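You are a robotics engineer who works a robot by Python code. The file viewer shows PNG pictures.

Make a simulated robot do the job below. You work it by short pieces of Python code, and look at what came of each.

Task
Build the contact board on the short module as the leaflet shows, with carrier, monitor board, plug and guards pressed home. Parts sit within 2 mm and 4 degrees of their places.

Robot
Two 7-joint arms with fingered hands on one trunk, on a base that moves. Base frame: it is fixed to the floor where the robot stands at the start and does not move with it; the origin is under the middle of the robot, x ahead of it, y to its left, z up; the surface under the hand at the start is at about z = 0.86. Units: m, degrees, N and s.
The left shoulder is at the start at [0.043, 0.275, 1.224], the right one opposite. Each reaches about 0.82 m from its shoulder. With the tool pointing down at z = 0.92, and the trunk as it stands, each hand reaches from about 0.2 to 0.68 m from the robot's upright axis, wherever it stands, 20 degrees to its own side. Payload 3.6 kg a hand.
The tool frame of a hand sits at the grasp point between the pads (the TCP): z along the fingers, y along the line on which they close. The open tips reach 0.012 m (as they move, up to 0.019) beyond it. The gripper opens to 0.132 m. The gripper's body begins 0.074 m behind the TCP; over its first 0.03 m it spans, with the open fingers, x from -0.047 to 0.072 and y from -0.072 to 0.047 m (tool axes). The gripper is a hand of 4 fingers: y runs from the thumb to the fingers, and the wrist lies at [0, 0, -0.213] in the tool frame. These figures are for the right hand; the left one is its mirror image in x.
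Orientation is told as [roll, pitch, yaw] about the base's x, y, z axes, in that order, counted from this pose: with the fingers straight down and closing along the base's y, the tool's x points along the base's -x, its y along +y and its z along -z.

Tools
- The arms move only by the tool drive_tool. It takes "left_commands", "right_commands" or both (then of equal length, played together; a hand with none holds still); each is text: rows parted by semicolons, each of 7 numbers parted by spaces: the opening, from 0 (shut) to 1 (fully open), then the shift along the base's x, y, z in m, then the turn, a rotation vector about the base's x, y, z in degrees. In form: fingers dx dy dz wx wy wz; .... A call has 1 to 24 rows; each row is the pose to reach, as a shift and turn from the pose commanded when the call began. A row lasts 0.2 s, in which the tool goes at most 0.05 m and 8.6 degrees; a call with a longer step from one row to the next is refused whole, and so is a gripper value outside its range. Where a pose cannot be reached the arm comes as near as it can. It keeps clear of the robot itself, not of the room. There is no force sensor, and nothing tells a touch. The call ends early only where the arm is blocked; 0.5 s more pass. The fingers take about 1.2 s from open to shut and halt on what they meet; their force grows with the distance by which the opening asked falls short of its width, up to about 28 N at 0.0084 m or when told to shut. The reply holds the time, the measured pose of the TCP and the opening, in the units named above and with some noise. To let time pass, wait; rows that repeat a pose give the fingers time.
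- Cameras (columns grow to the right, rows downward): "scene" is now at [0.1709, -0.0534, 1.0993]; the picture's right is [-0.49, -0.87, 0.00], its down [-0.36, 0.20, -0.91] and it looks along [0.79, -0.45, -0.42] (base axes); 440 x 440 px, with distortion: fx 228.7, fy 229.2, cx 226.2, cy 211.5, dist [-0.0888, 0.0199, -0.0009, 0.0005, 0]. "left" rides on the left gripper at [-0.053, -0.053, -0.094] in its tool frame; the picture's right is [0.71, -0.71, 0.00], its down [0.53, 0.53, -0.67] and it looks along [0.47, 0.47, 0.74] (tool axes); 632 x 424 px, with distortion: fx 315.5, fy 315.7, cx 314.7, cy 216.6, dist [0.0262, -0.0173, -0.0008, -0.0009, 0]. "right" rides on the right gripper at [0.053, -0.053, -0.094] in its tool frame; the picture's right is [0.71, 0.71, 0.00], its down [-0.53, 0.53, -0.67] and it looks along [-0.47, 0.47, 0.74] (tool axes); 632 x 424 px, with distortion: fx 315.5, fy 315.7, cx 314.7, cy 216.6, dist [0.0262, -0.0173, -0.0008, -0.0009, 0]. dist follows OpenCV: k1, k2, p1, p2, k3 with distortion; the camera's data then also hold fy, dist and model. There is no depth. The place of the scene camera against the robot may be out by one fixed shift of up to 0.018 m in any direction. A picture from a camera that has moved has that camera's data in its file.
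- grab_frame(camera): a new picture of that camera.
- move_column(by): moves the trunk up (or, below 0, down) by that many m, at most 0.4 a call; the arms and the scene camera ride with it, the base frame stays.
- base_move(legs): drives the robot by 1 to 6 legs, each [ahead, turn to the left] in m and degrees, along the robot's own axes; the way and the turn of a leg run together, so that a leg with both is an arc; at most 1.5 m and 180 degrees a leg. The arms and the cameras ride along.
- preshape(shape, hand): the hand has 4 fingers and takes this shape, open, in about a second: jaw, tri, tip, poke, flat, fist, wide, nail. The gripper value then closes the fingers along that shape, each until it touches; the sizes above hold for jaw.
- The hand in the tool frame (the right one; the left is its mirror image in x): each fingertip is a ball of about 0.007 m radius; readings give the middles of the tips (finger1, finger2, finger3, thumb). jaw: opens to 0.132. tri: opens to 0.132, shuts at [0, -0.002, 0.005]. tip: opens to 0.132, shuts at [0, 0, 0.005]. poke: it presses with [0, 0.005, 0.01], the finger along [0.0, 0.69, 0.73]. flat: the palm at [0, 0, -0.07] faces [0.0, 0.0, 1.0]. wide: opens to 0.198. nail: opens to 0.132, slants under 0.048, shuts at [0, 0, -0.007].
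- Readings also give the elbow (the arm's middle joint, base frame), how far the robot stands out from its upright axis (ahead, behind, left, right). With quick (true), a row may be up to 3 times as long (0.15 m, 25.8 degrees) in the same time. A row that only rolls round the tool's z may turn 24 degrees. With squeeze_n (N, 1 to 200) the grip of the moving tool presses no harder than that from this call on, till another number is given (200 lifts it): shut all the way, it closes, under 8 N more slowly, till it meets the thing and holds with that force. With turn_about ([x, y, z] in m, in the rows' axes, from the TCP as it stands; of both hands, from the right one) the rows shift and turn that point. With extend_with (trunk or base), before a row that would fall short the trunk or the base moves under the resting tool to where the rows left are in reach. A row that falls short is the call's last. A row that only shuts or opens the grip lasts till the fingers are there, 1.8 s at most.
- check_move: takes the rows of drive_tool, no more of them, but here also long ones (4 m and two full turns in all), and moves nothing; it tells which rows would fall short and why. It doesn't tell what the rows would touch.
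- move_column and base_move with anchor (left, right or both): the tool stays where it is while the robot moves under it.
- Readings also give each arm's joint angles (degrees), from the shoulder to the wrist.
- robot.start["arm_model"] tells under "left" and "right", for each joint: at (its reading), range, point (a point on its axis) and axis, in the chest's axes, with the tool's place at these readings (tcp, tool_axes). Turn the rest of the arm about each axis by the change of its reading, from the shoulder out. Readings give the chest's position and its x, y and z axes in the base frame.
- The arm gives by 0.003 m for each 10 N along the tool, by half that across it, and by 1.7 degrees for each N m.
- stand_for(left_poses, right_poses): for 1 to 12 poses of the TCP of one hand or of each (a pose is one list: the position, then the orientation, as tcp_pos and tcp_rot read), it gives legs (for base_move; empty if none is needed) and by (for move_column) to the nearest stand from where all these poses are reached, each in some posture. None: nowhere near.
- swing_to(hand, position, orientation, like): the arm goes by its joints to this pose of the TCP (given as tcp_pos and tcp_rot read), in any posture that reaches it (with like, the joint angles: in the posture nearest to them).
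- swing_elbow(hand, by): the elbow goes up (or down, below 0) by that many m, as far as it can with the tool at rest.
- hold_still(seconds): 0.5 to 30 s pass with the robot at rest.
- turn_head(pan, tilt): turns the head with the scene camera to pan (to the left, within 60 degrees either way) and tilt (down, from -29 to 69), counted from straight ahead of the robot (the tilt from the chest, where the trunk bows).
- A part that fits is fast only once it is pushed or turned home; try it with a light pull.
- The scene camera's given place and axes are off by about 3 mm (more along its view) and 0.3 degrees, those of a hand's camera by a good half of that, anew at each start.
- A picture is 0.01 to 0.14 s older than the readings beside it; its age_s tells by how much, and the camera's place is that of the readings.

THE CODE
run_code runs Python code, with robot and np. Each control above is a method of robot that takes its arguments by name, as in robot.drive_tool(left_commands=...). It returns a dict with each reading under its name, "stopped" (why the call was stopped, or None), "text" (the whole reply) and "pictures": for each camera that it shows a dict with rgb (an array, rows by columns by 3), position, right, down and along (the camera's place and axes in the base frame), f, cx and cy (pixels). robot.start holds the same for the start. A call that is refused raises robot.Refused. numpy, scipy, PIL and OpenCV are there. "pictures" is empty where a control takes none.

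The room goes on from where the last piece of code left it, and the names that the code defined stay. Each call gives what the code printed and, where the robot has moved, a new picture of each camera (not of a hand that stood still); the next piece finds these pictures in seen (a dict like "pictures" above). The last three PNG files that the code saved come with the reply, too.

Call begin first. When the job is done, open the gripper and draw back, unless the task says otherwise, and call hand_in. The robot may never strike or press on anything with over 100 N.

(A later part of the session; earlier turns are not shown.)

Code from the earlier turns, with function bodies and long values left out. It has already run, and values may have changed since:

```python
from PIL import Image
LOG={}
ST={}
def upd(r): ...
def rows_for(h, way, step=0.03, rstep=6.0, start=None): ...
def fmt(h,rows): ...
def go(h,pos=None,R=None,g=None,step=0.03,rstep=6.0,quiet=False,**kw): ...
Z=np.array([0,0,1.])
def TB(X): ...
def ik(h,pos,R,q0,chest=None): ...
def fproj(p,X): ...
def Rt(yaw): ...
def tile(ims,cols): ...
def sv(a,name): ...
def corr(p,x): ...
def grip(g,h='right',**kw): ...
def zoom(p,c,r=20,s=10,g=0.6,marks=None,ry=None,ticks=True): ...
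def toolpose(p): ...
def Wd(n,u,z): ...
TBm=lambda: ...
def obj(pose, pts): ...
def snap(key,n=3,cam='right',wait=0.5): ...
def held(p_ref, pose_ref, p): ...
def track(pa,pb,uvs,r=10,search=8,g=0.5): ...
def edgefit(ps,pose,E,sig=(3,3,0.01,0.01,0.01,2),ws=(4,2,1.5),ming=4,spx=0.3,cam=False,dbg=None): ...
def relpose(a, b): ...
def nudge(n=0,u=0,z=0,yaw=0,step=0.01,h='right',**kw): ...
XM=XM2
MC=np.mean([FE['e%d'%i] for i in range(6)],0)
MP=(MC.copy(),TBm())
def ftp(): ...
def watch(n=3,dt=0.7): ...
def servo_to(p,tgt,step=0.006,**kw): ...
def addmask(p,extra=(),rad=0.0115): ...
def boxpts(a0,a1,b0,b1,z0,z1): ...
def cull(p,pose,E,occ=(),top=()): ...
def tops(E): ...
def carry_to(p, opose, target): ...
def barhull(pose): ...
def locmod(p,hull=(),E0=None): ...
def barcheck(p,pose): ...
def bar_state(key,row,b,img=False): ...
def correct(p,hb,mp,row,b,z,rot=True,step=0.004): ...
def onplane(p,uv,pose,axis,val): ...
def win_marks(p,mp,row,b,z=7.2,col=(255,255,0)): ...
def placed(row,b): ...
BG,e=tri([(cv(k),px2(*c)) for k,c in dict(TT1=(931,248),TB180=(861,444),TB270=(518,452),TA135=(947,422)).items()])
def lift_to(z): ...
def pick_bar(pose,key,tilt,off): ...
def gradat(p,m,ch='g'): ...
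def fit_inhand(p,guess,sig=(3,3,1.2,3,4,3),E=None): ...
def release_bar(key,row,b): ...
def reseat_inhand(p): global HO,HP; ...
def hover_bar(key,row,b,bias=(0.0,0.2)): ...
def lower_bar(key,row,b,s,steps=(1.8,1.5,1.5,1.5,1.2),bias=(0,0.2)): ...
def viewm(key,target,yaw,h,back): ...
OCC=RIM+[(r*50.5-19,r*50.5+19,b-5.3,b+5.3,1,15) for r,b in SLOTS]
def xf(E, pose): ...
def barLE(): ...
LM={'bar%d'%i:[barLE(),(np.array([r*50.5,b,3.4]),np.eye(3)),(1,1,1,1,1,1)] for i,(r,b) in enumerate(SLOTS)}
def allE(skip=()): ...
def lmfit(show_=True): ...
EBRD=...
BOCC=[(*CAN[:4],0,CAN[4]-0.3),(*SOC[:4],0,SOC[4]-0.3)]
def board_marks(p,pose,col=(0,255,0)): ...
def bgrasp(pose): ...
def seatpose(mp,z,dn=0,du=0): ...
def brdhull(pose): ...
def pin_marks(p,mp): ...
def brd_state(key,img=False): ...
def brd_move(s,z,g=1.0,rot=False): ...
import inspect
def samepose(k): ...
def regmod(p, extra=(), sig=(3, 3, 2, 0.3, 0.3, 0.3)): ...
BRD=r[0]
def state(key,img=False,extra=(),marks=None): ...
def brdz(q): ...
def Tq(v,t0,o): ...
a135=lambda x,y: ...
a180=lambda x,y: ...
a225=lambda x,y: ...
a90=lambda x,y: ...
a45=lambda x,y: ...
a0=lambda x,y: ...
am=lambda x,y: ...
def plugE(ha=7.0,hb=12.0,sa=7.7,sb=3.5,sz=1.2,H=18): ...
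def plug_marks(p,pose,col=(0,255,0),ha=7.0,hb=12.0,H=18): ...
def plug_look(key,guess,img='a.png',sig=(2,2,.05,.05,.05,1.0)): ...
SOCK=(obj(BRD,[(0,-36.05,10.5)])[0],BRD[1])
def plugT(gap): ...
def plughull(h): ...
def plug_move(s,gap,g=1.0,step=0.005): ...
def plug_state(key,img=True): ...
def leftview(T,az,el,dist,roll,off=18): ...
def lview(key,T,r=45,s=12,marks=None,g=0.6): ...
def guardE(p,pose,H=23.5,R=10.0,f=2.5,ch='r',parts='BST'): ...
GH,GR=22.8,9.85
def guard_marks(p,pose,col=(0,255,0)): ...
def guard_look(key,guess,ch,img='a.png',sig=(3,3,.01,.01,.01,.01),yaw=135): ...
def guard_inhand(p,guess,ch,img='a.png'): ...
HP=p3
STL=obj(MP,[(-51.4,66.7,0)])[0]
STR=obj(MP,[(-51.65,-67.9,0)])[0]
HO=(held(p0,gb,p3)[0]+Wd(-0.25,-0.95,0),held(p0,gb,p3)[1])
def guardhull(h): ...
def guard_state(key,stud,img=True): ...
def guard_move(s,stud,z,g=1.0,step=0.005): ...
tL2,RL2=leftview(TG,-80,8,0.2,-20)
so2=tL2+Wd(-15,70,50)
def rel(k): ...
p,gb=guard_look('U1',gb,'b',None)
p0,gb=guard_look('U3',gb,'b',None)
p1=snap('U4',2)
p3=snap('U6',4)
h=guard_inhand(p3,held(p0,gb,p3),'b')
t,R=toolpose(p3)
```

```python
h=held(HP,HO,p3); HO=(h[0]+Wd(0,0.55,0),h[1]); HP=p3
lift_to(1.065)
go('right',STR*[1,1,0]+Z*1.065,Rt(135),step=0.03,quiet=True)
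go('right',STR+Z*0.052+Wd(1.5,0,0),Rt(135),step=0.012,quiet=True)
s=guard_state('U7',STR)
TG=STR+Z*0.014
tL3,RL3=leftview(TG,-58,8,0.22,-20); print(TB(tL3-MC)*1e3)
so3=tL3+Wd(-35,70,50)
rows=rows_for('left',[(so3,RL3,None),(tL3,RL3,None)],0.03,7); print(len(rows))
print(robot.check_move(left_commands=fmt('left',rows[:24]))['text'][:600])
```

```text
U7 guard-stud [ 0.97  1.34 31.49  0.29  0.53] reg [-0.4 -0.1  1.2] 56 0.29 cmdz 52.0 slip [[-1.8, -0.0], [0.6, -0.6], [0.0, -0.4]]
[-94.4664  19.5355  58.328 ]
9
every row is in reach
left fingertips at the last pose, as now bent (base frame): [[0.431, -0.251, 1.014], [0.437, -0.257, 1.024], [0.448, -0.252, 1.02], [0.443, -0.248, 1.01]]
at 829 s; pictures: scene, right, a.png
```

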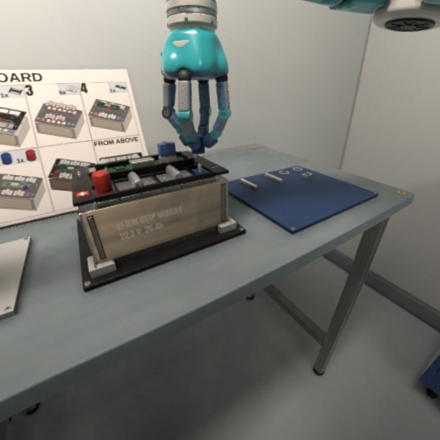

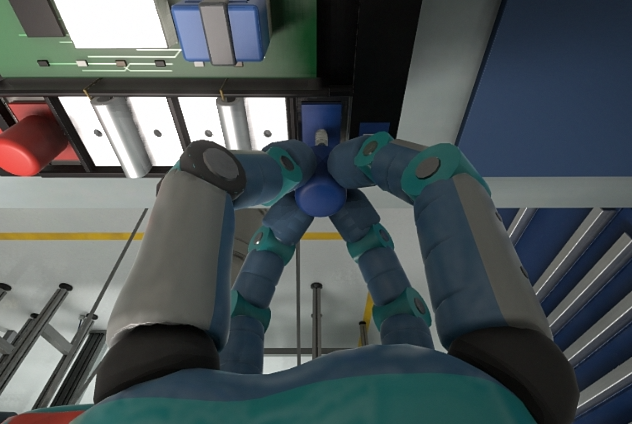

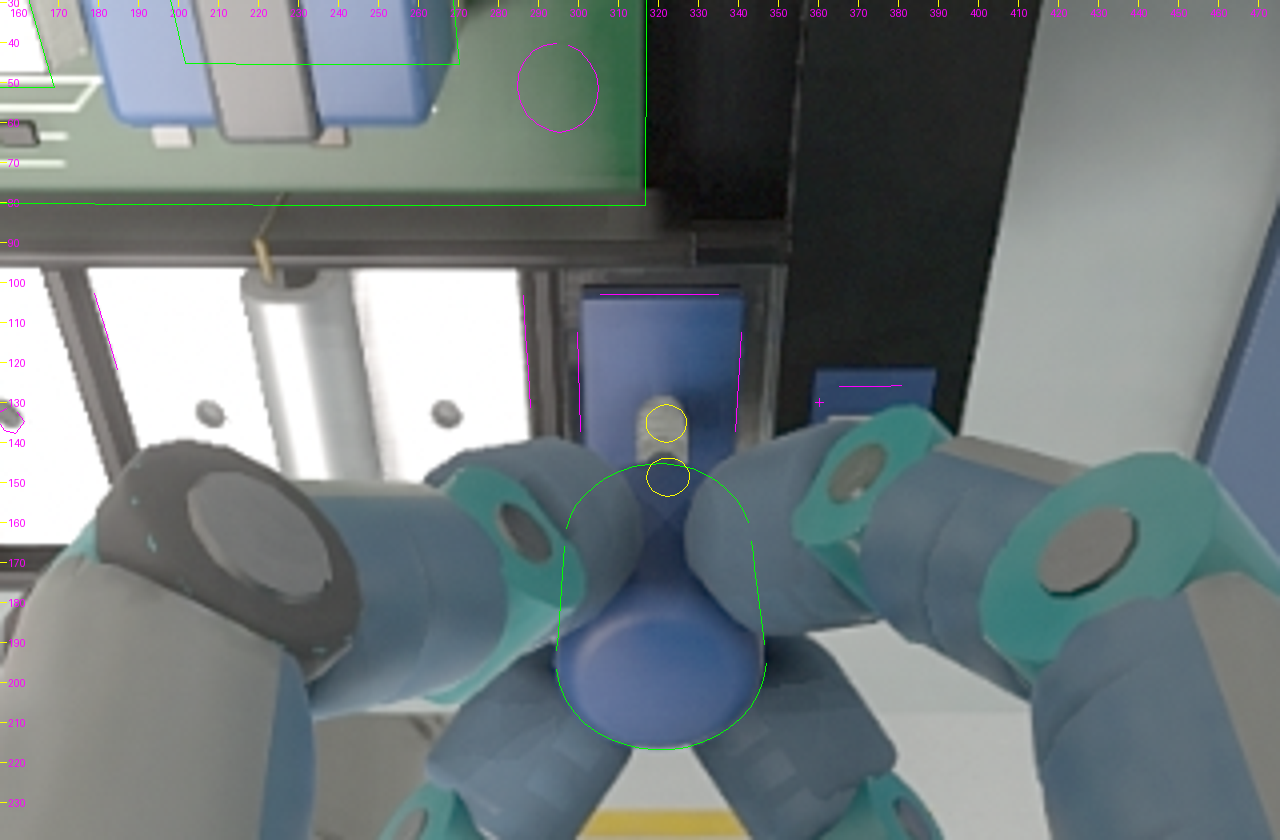

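```python
STR2=STR+Wd(0,0.5,0)
guard_move(s,STR2,24); s=guard_state('U8',STR2,False)
guard_move(s,STR2,19.5,g=0.7); s=guard_state('U9',STR2,False)
go('left',so3,RL3,step=0.03,rstep=7,quiet=True)
go('left',tL3,RL3,step=0.015)
pl_,im=lview('LU0',TG+Z*0.004,r=32,s=10)
s=guard_state('U10',STR2,False)
sv(tile([im,zoom(s[0],(320,150),32,10,0.5,guard_marks(s[0],s[1]))],2),'a.png')
```

```text
U8 guard-stud [-0.65 -0.36 23.71  0.32  0.4 ] reg [ 0.5  0.5 -0.9] 45 0.2 cmdz 44.5 slip [[-1.7, -0.0], [0.6, -0.6], [-0.0, -0.4]]
U9 guard-stud [-0.06 -0.4  19.8   0.26  0.42] reg [-0.7 -0.5  0.6] 42 0.37 cmdz 40.3 slip [[-1.7, -0.0], [0.7, -0.3], [-0.0, -0.4]]
left t 835.2 pos [0.4401, -0.2477, 1.0197] rot [57.5, 18.7, 174.2] w 0.0031 J [94.8, 22.6, -92.3, 100.9, -142.2, 20.2, -139.9] stop None
U10 guard-stud [ 0.03 -0.66 20.02  0.26  0.45] reg [-0.7 -0.4  0.4] 42 0.3 cmdz 40.3 slip [[-1.6, -0.0], [0.6, -0.4], [-0.1, -0.4]]
at 836 s; pictures: scene, right, left, a.png
```

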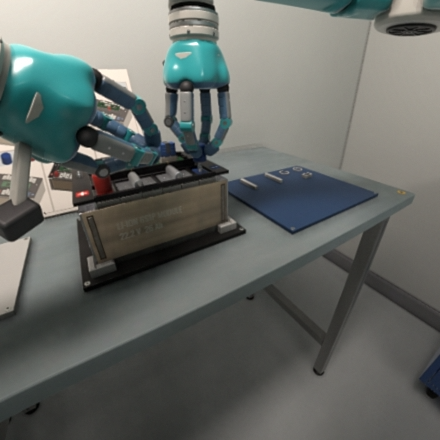

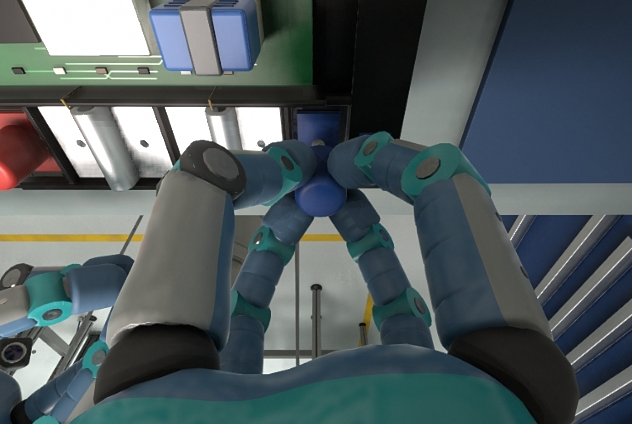

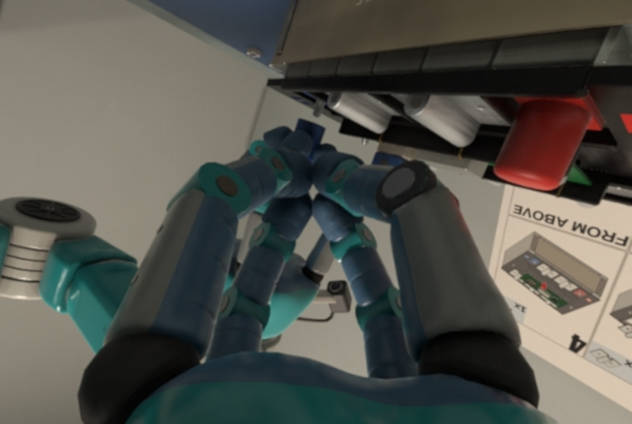

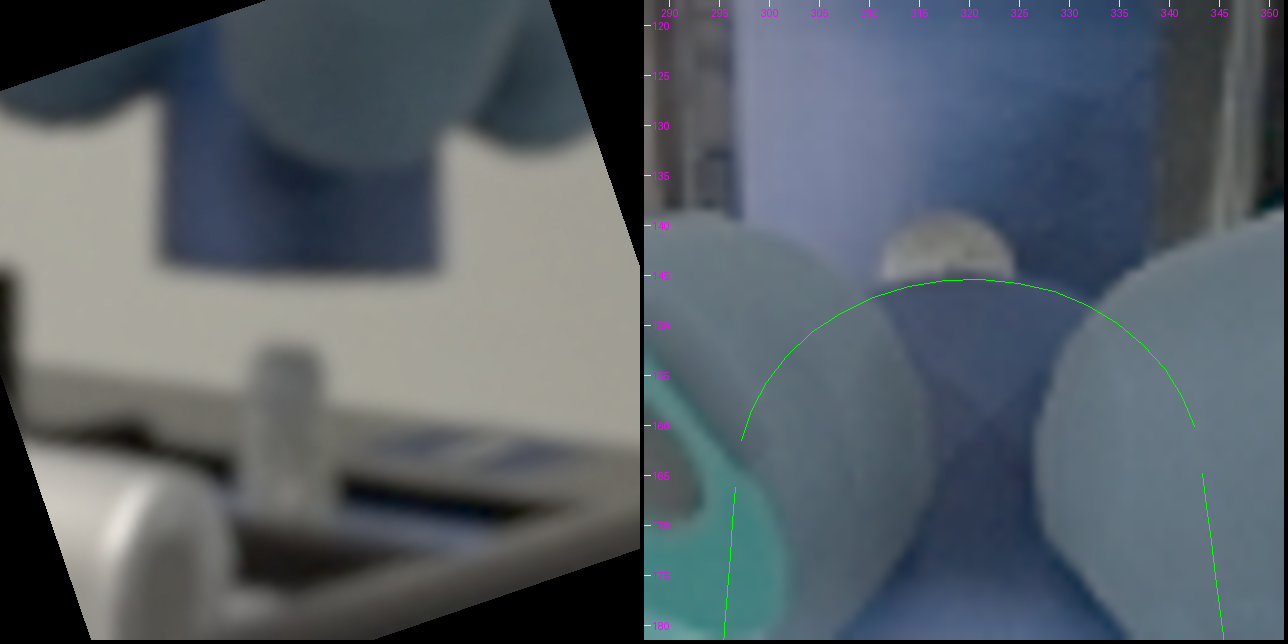

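```python
nudge(0.5,0.9,-3,step=0.003); s=guard_state('U11',STR2,False)
pl_,im=lview('LU1',TG+Z*0.004,r=32,s=10)
sv(tile([im,zoom(s[0],(320,150),32,10,0.5,guard_marks(s[0],s[1]))],2),'a.png')
```

```text
U11 guard-stud [ 0.47  0.58 16.65  0.31  0.46] reg [-1.2  0.   0.2] 37 0.22 cmdz 37.3 slip [[-1.7, 0.0], [0.6, -0.4], [-0.1, -0.4]]
at 838 s; pictures: scene, right, a.png
```

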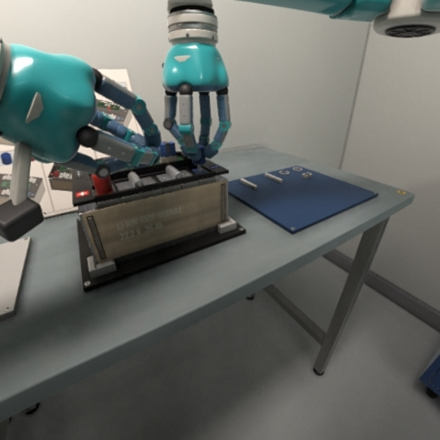

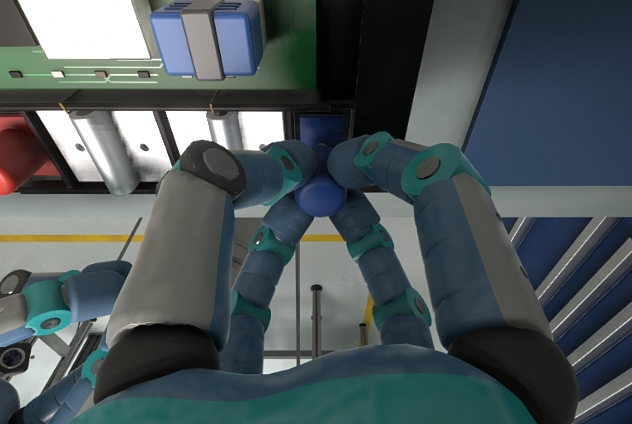

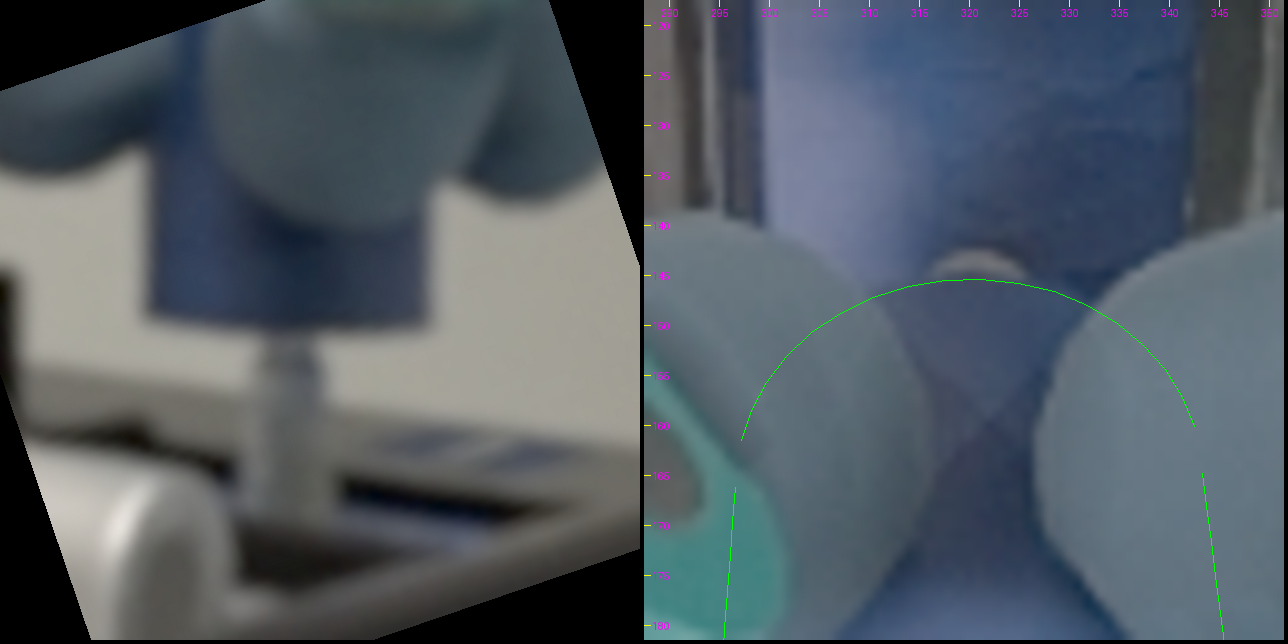

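```python
ims=[]
for i,d in enumerate(((0,-0.1,-2.5),(0,0,-2.5),(0,0,-3))):
    nudge(*d,step=0.003); s=guard_state('U12_%d'%i,STR2,False)
    ims.append(lview('LU2_%d'%i,TG,r=36,s=6)[1])
sv(tile(ims,3),'a.png')
```

```text
U12_0 guard-stud [ 1.   -0.38 15.08  0.28  0.5 ] reg [-1.4  0.9  0.1] 39 0.24 cmdz 34.8 slip [[-1.7, -0.0], [0.6, -0.4], [-0.0, -0.4]]
U12_1 guard-stud [ 0.81  0.79 12.03  0.11  0.4 ] reg [-0.8 -0.2 -0.8] 36 0.22 cmdz 32.3 slip [[-1.7, -0.0], [0.7, -0.6], [0.0, -0.4]]
U12_2 guard-stud [ 0.9  -0.3  10.02  0.14  0.48] reg [-1.5  1.1  0.2] 33 0.11 cmdz 29.3 slip [[-1.8, -0.0], [0.7, -0.6], [0.0, -0.4]]
at 842 s; pictures: scene, right, a.png
```

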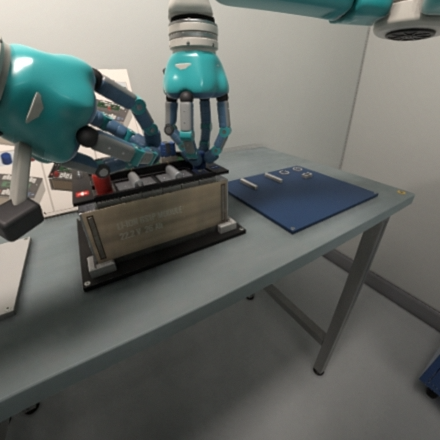

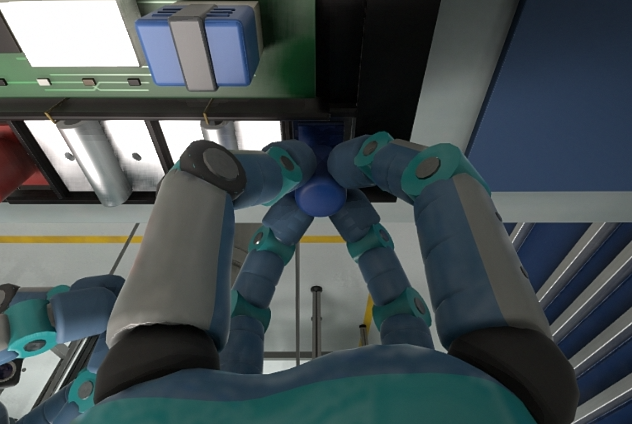

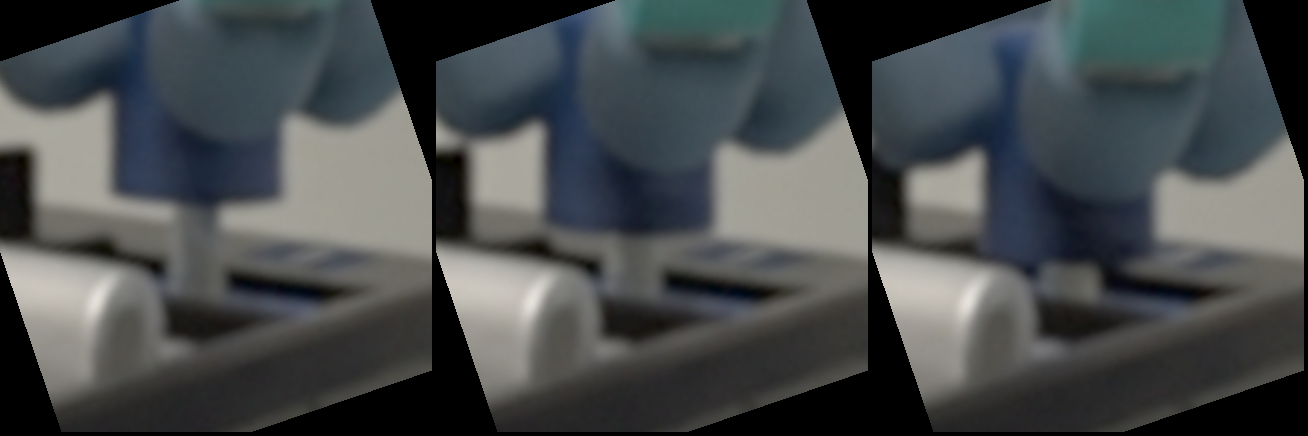

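```python
ims=[]
for i,d in enumerate(((0,0,-3),(0,0,-3),(0,0,-3),(0,0,-3),(0,0,-3))):
    if i==2: grip(0.0,squeeze_n=200)
    nudge(*d,step=0.003); s=guard_state('U13_%d'%i,STR2,False)
    ims.append(lview('LU3_%d'%i,TG,r=36,s=6)[1])
sv(tile(ims,3),'a.png'); ftp()
```

```text
U13_0 guard-stud [ 0.5  -0.22  6.85  0.2   0.4 ] reg [-0.2 -0.1  0.2] 26 0.16 cmdz 26.3 slip [[-1.7, -0.0], [0.7, -0.6], [-0.0, -0.3]]
U13_1 guard-stud [ 0.88 -0.66  4.37  0.24  0.48] reg [-1.5 -0.   0.1] 24 0.18 cmdz 23.3 slip [[-1.8, -0.0], [0.7, -0.5], [0.0, -0.4]]
grip 0.0 t 846.0 w 0.0148 [[0.0122, -0.0006, 0.0042], [-0.0007, 0.0129, 0.0051], [-0.0127, 0.0004, 0.004], [0.0006, -0.0131, 0.0042]]
U13_2 guard-stud [ 1.79 -1.15  4.57  0.24  0.35] reg [-2.   0.7 -0.7] 27 0.42 cmdz 20.3 slip [[-1.4, 0.8], [1.0, 0.5], [0.3, 0.7]]
U13_3 guard-stud [ 0.6  -0.11  2.98  0.28  0.32] reg [-0.3  0.1  0.6] 23 0.13 cmdz 17.3 slip [[-1.6, 1.4], [1.1, 1.0], [0.8, 0.7]]
U13_4 guard-stud [ 0.53 -0.3   2.95  0.25  0.19] reg [-0.4  0.6  0.3] 22 0.11 cmdz 14.3 slip [[-1.7, 2.1], [1.5, 1.6], [1.1, 1.5]]
850.5 0.0152 [[12.2, -0.6, 4.2], [-0.7, 12.9, 5.1], [-12.7, 0.4, 4.0], [-0.2, -11.6, 4.2]]
at 850 s; pictures: scene, right, a.png
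```

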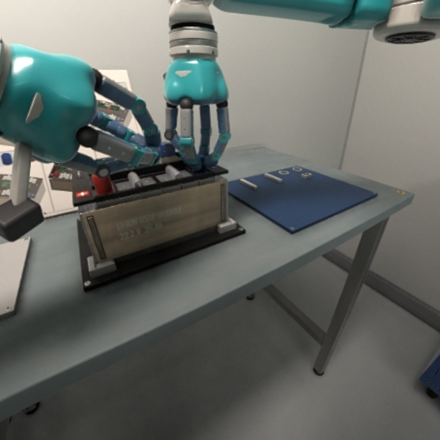

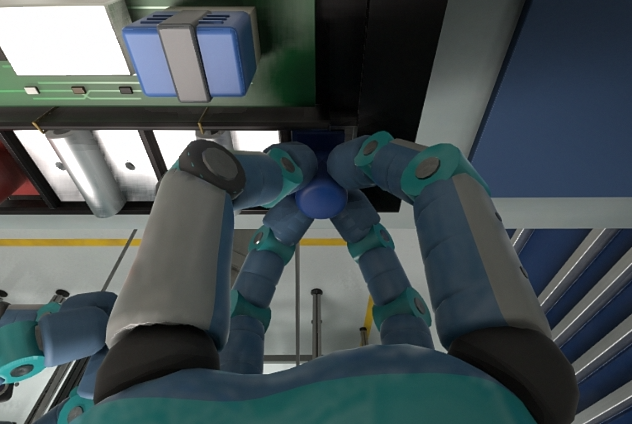

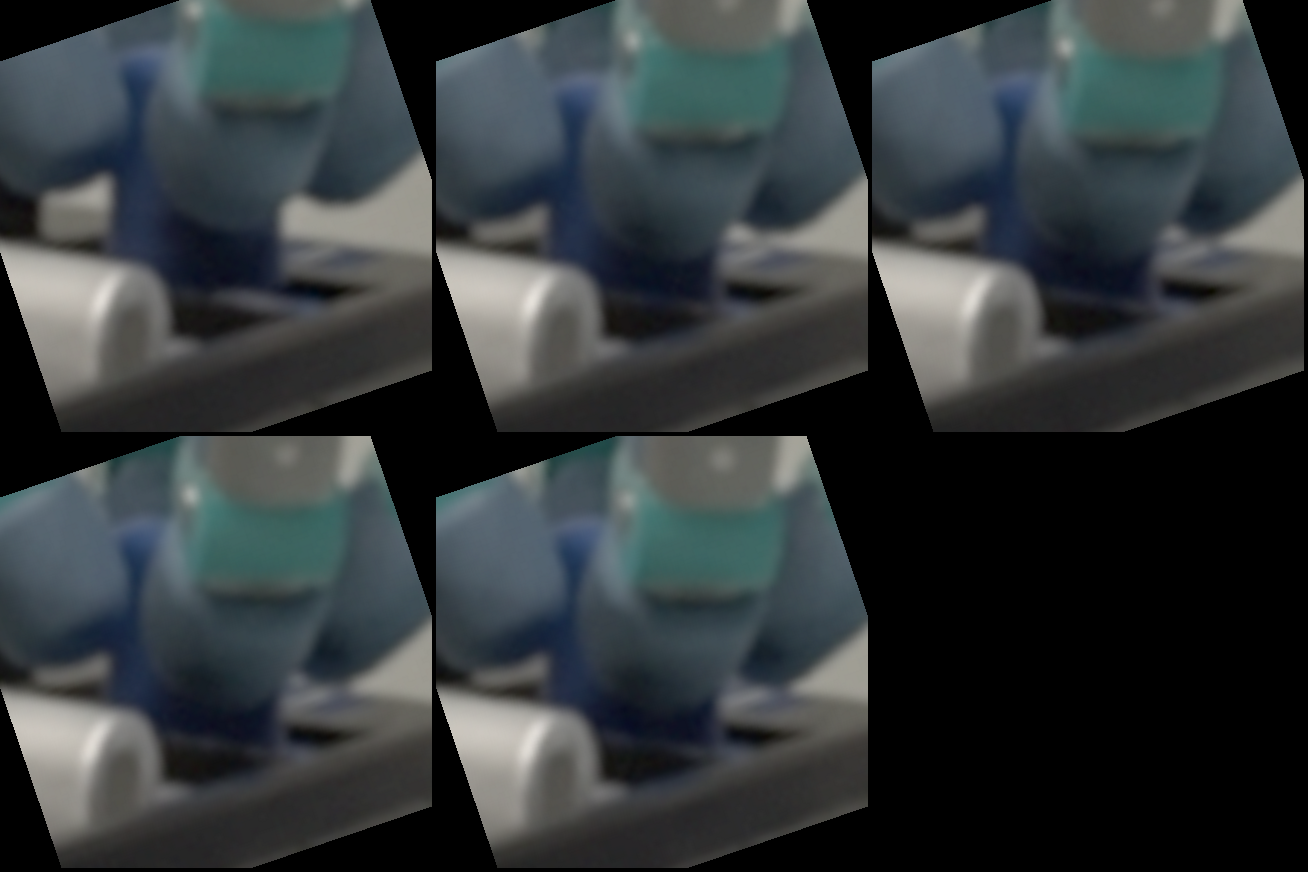

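```python
ims=[]
cb=fproj(LOG['LU3_2'],STR+Wd(5,3,25))[0]; hb_=fproj(LOG['LU3_2'],obj(MP,[(-66,-26.9,12)]))[0]
def rel(k):
    t=track(LOG['LU3_2'],LOG[k],[cb,hb_],r=4,search=7); print('   ',k,'top vs hump px',(t[0,:2]-t[1,:2]).round(2),t[:,2].round(2))
rel('LU3_0'); rel('LU3_4')
for i,d in enumerate(((0,0,8.3),(0,0,1.2),(0,0,1.0))):
    nudge(*d,step=0.003); s=guard_state('U14_%d'%i,STR2,False)
    ims.append(lview('LU4_%d'%i,TG,r=36,s=6)[1]); rel('LU4_%d'%i)
sv(tile(ims,3),'a.png'); ftp()
```

```text
LU3_0 top vs hump px [-1.67  4.68] [0.98 1.  ]
    LU3_4 top vs hump px [-0.5  -0.72] [0.99 1.  ]
U14_0 guard-stud [-0.36 -0.17  3.35  0.16  0.39] reg [-0.7  1.5 -0.9] 23 0.18 cmdz 22.6 slip [[-1.1, 0.8], [1.2, 0.6], [0.5, 0.5]]
    LU4_0 top vs hump px [-0.87 -0.13] [1. 1.]
U14_1 guard-stud [-0.35 -0.11  3.29  0.24  0.39] reg [-0.7  1.2 -0.7] 23 0.19 cmdz 23.8 slip [[-1.4, 0.5], [0.9, 0.2], [0.2, 0.3]]
    LU4_1 top vs hump px [-1.08 -0.08] [0.99 1.  ]
U14_2 guard-stud [-0.55  0.38  2.92  0.23  0.46] reg [-0.4  0.8 -0.3] 25 0.29 cmdz 24.8 slip [[-1.3, 0.4], [1.0, 0.1], [0.2, 0.4]]
    LU4_2 top vs hump px [-0.97  0.18] [0.99 1.  ]
854.8 0.015 [[12.2, -0.6, 4.2], [-0.7, 12.9, 5.1], [-12.7, 0.4, 4.0], [-0.6, -12.8, 4.6]]
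at 855 s; pictures: scene, a.png
```

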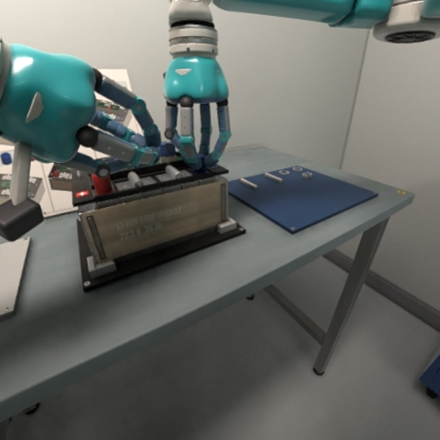

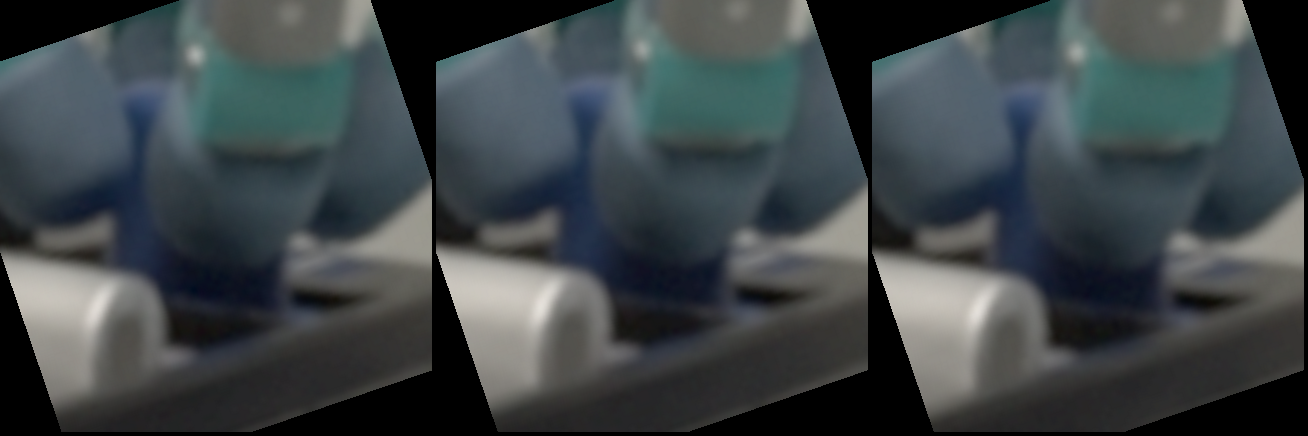

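```python
nudge(0,0,-10.5,step=0.003); upd(robot.hold_still(seconds=0.6))
nudge(0,0,6.3,step=0.003)
grip(0.2); watch(1)
a=lview('LU5',TG,r=36,s=8)[1]
nudge(0,0,26,step=0.006)
b=lview('LU6',TG,r=36,s=8)[1]; sv(tile([a,b],2),'a.png')
lift_to(1.06)
go('left',so3,RL3,step=0.02,quiet=True)
go('left',so3+Wd(-10,130,40),RL3,step=0.03)
```

```text
grip 0.2 t 858.5 w 0.0261 [[0.0188, 0.0002, 0.0043], [0.0008, 0.0204, 0.0047], [-0.0184, -0.0004, 0.0052], [-0.0006, -0.0193, 0.0053]]
859.2 0.027 [[19.9, 0.1, 4.9], [0.8, 20.4, 4.7], [-20.1, -0.6, 4.6], [-0.6, -19.3, 5.3]]
left t 865.7 pos [0.4515, -0.0433, 1.1104] rot [57.8, 18.7, 174.4] w 0.0031 J [114.4, 63.0, -110.4, 129.5, -129.8, 1.7, -147.2] stop None
at 866 s; pictures: scene, right, left, a.png
```

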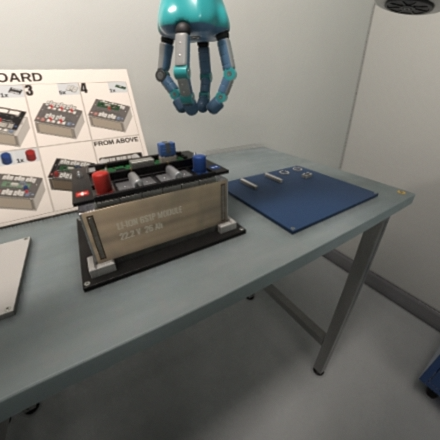

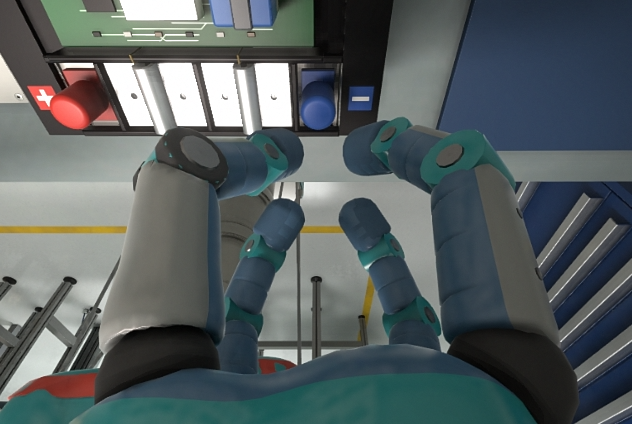

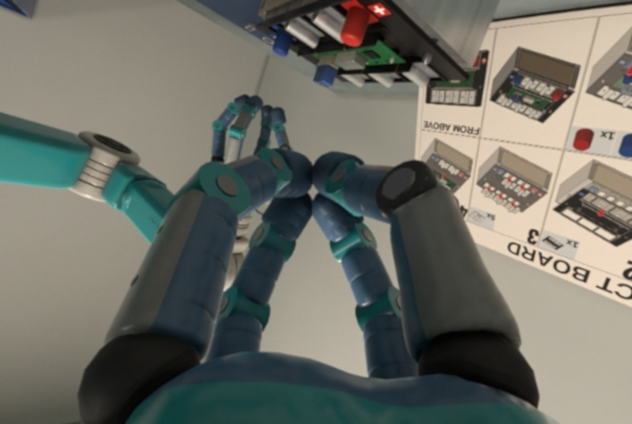

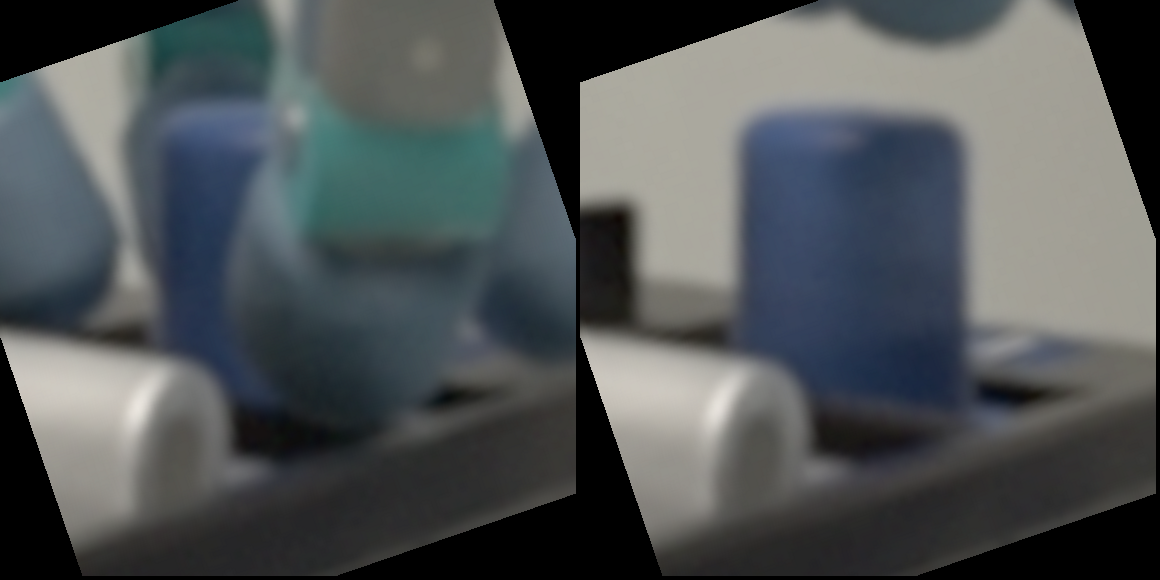

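```python
grip(1.0)
for yaw,back in ((135,0.02),(180,0.02),(225,0.035),(90,0.02),(45,0.035),(0,0.02)):
    p=viewm('F%d'%yaw,MC+Wd(-8,0,0),yaw,0.095,back)
FV={}
ex=[obj(MP,boxpts(-62,-41,56,77,0,28)),obj(MP,boxpts(-62,-41,-78,-57,0,28)),obj(MP,boxpts(-9,8,-49,-24,10,41))]
for k in ('F225','F180','F135','F90','F45','F0'):
    q,i=regmod(corr(LOG[k],XM),ex); FV[k]=q; print(k,i['x'].round(2),i['n'],round(i['med'],2))
ims=[zoom(FV[k],fproj(FV[k],obj(MP,[(0,0,8)]))[0],165,2,0.6,ry=150) for k in ('F180','F135','F45','F0')]
sv(tile(ims,2),'a.png')
```

```text
grip 1.0 t 867.2 w 0.1316 [[0.0724, 0.0, 0.0049], [-0.0001, 0.0732, 0.005], [-0.0733, 0.0002, 0.0054], [0.0004, -0.0729, 0.0053]]
right t 868.7 pos [0.5358, -0.2977, 1.0577] rot [0.1, -0.2, 118.2] w 0.1316 J [81.2, 52.0, -59.9, 90.2, -87.8, 100.4, 19.7] stop None
right t 870.7 pos [0.534, -0.2813, 1.0563] rot [0.0, -0.2, 163.0] w 0.1316 J [81.6, 50.1, -59.8, 90.7, -88.1, 100.9, -22.8] stop None
right t 872.8 pos [0.5284, -0.2568, 1.0576] rot [-0.3, -0.1, -152.0] w 0.1316 J [82.2, 47.7, -59.6, 92.3, -88.0, 101.2, -63.8] stop None
right t 877.1 pos [0.5252, -0.3074, 1.0583] rot [0.2, 0.0, 73.0] w 0.1316 J [80.7, 54.8, -60.3, 93.3, -86.8, 99.9, 65.2] stop None
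right t 879.2 pos [0.5068, -0.3237, 1.0584] rot [0.1, -0.2, 28.3] w 0.1316 J [80.6, 60.1, -61.5, 98.7, -84.5, 97.9, 110.5] stop None
right t 881.2 pos [0.4983, -0.3008, 1.058] rot [-0.1, 0.1, -16.6] w 0.1316 J [82.2, 58.3, -62.8, 100.8, -83.6, 97.5, 159.6] stop None
F225 [ 0.19  0.38  0.05 -0.22 -0.1   0.23] 196 0.14
F180 [ 0.91  1.24 -0.43 -0.11  0.11  0.16] 178 0.19
F135 [ 1.17  2.24 -0.55  0.19 -0.03  0.21] 205 0.15
F90 [ 0.55  1.29 -1.12  0.41  0.28  0.26] 176 0.18
F45 [-0.54  0.66 -0.18  0.14 -0.01  0.32] 192 0.14
F0 [ 0.81  0.65 -1.   -0.01 -0.03  0.23] 199 0.12
at 881 s; pictures: scene, right, a.png
```

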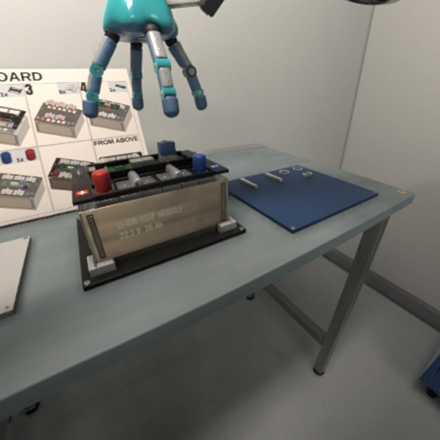

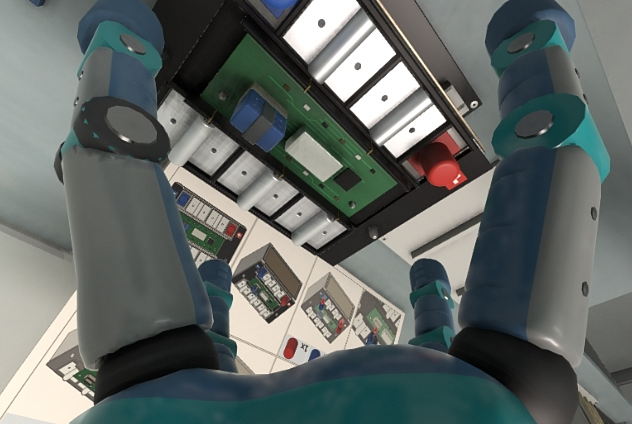

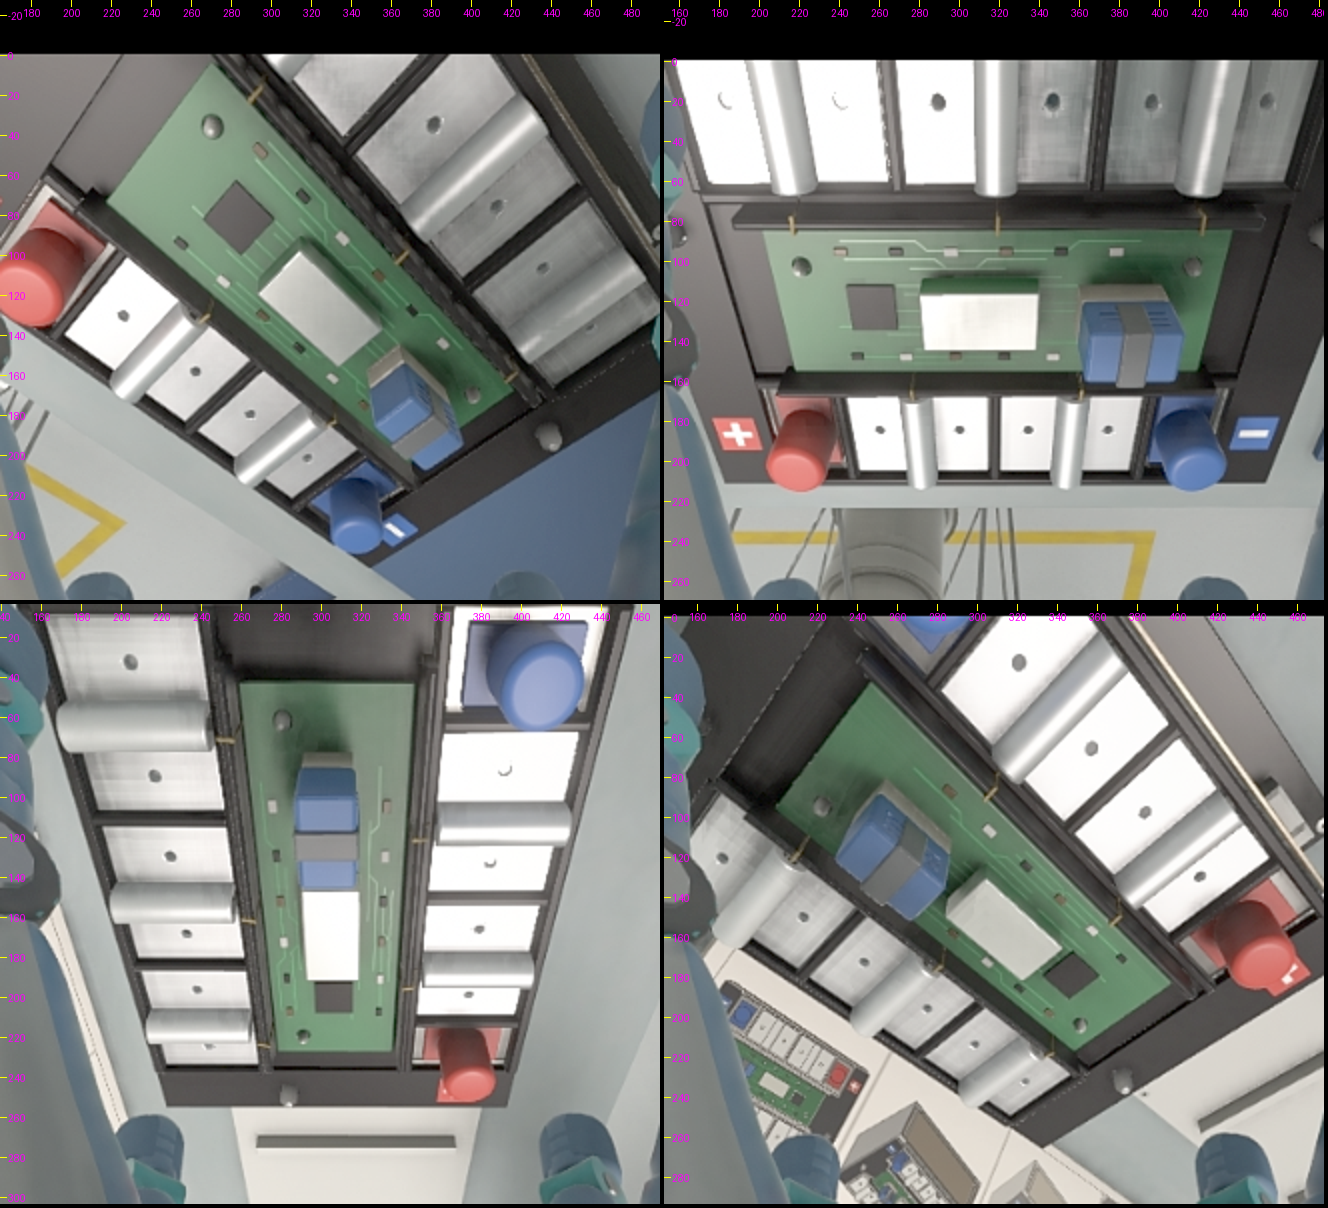

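```python
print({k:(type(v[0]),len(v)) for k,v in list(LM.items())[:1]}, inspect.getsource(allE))
# board
r=edgefit([(q,cull(q,BRD,EBRD,BOCC)) for q in FV.values()],BRD,None,sig=(2,2,2,2,2,2),ws=(2,1.5,1.2),ming=3); print('board',relpose(r[0],seatpose(MP,0)),r[1]['n'])
def nomask(q):
    q=dict(q); addmask(q); return q
FN={k:nomask(q) for k,q in FV.items()}
g=plugT(0)
r=edgefit([(q,cull(q,g,plugE())) for q in FN.values()],g,None,sig=(2,2,2,2,2,2),ws=(2.5,1.5,1.2),ming=2); print('plug',relpose(r[0],g),r[1]['n'],round(r[1]['med'],2)); PLF=r[0]
GF={}
for nm,st,ch in (('red',STL,'r'),('blue',STR2,'b')):
    g=(st+Z*0.0035,TBm())
    r=edgefit([(q,cull(q,g,guardE(q,g,GH,GR,ch='g',parts='ST')+guardE(q,g,GH,GR,ch=ch,parts='ST'))) for q in FN.values()],g,None,sig=(2,2,2,2,2,.01),ws=(2.5,1.5,1.2),ming=2)
    print(nm,relpose(r[0],(st,TBm())),r[1]['n'],round(r[1]['med'],2),r[1]['sd'].round(2)); GF[nm]=r[0]
ims=[]
for k in ('F180','F135','F90','F45','F225'):
    q=FN[k]
    for nm in GF: ims.append(zoom(q,fproj(q,obj(GF[nm],[(0,0,8)]))[0],32,4,0.6,guard_marks(q,GF[nm]),ticks=False))
sv(tile(ims[0::2]+ims[1::2],5),'a.png')
for k in ('L3','L4','L2'): print(k,LOG[k]['rgb'].shape)
sv(np.ascontiguousarray(np.array(Image.fromarray(LOG['L2']['rgb'][::-1,::-1]).resize((1264,848),Image.BICUBIC))),'b.png')
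```

```text
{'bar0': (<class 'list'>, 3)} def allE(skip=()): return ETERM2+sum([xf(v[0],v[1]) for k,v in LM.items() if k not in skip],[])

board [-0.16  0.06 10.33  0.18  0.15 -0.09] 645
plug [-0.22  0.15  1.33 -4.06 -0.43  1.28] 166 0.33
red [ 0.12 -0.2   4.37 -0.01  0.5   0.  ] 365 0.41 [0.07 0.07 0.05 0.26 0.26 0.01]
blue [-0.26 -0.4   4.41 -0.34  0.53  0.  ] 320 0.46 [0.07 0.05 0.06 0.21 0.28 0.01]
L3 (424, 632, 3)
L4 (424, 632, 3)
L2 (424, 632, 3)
at 881 s; pictures: a.png, b.png
```

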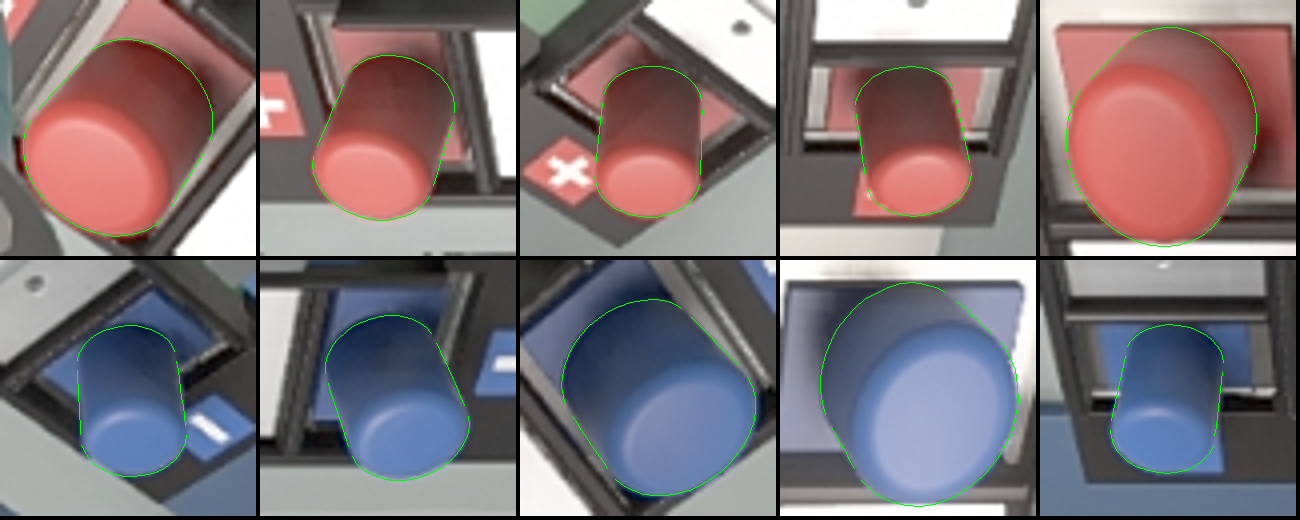

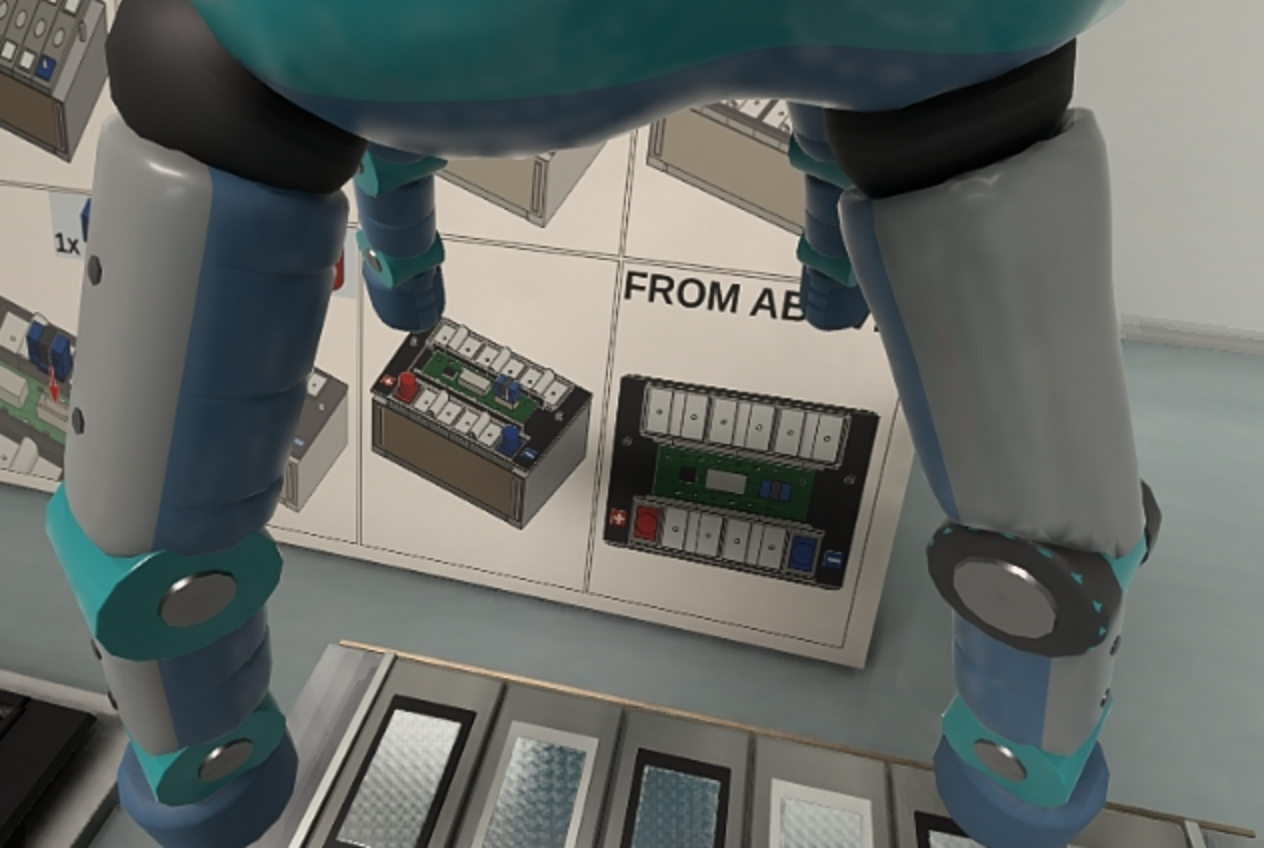

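```python
g=plugT(0.8)
ims=[zoom(q,fproj(q,obj(g,[(0,0,-12)]))[0],42,5,0.6,plug_marks(q,g,H=19.8),ticks=False) for q in FN.values()]
sv(tile(ims,3),'a.png')
for k in [k for k in LM if k.startswith('bar')]:
    v=LM[k]; E=xf(v[0],v[1]); c0=obj(MP,[v[1][0]])[0]; base=(c0,MP[1])
    E=[dict(e,P=e['P']-np.array(v[1][0])) for e in E]
    ps=[]
    for q in FV.values():
        EE=cull(q,MP,xf(v[0],v[1]),OCC); ps.append((q,[dict(e,P=e['P']-np.array(v[1][0])) for e in EE]))
    r=edgefit(ps,base,None,sig=(1,1,1,1,1,1),ws=(2,1.5,1.2),ming=3); print(k,np.round(v[1][0],1),'change',r[1]['x'].round(2),r[1]['n'],round(r[1]['med'],2))
# low side view of plug and guards from the front with the left camera
TP=SOCK[0]+Z*0.008
tL4,RL4=leftview(TP,-12,6,0.23,-30); print(TB(tL4-MC)*1e3, ik('left',tL4,RL4,ST['left_joint angles']))
```

```text
bar0 [51.1 53.2  3.2] change [-0.05  0.04  0.1   0.02 -0.21  0.03] 166 0.11
bar1 [50.6 -0.3  3.3] change [ 0.04 -0.06 -0.01  0.27  0.35  0.29] 230 0.15
bar2 [ 50.2 -54.2   3.2] change [ 0.02 -0.08 -0.05  0.01 -0.01  0.04] 155 0.11
bar3 [-51.1  26.7   3.1] change [ 0.03  0.06  0.02 -0.34 -0.07  0.17] 212 0.1
bar4 [-51.4 -26.9   3.1] change [ 0.02  0.    0.02 -0.05 -0.11 -0.03] 223 0.1
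[-103.6164    0.7971   68.582 ] (array([ 103.7,    2.9,  -92.6,  102.9, -154.7,   74.7,  -82.4]), 0.01)
at 881 s; pictures: a.png
```

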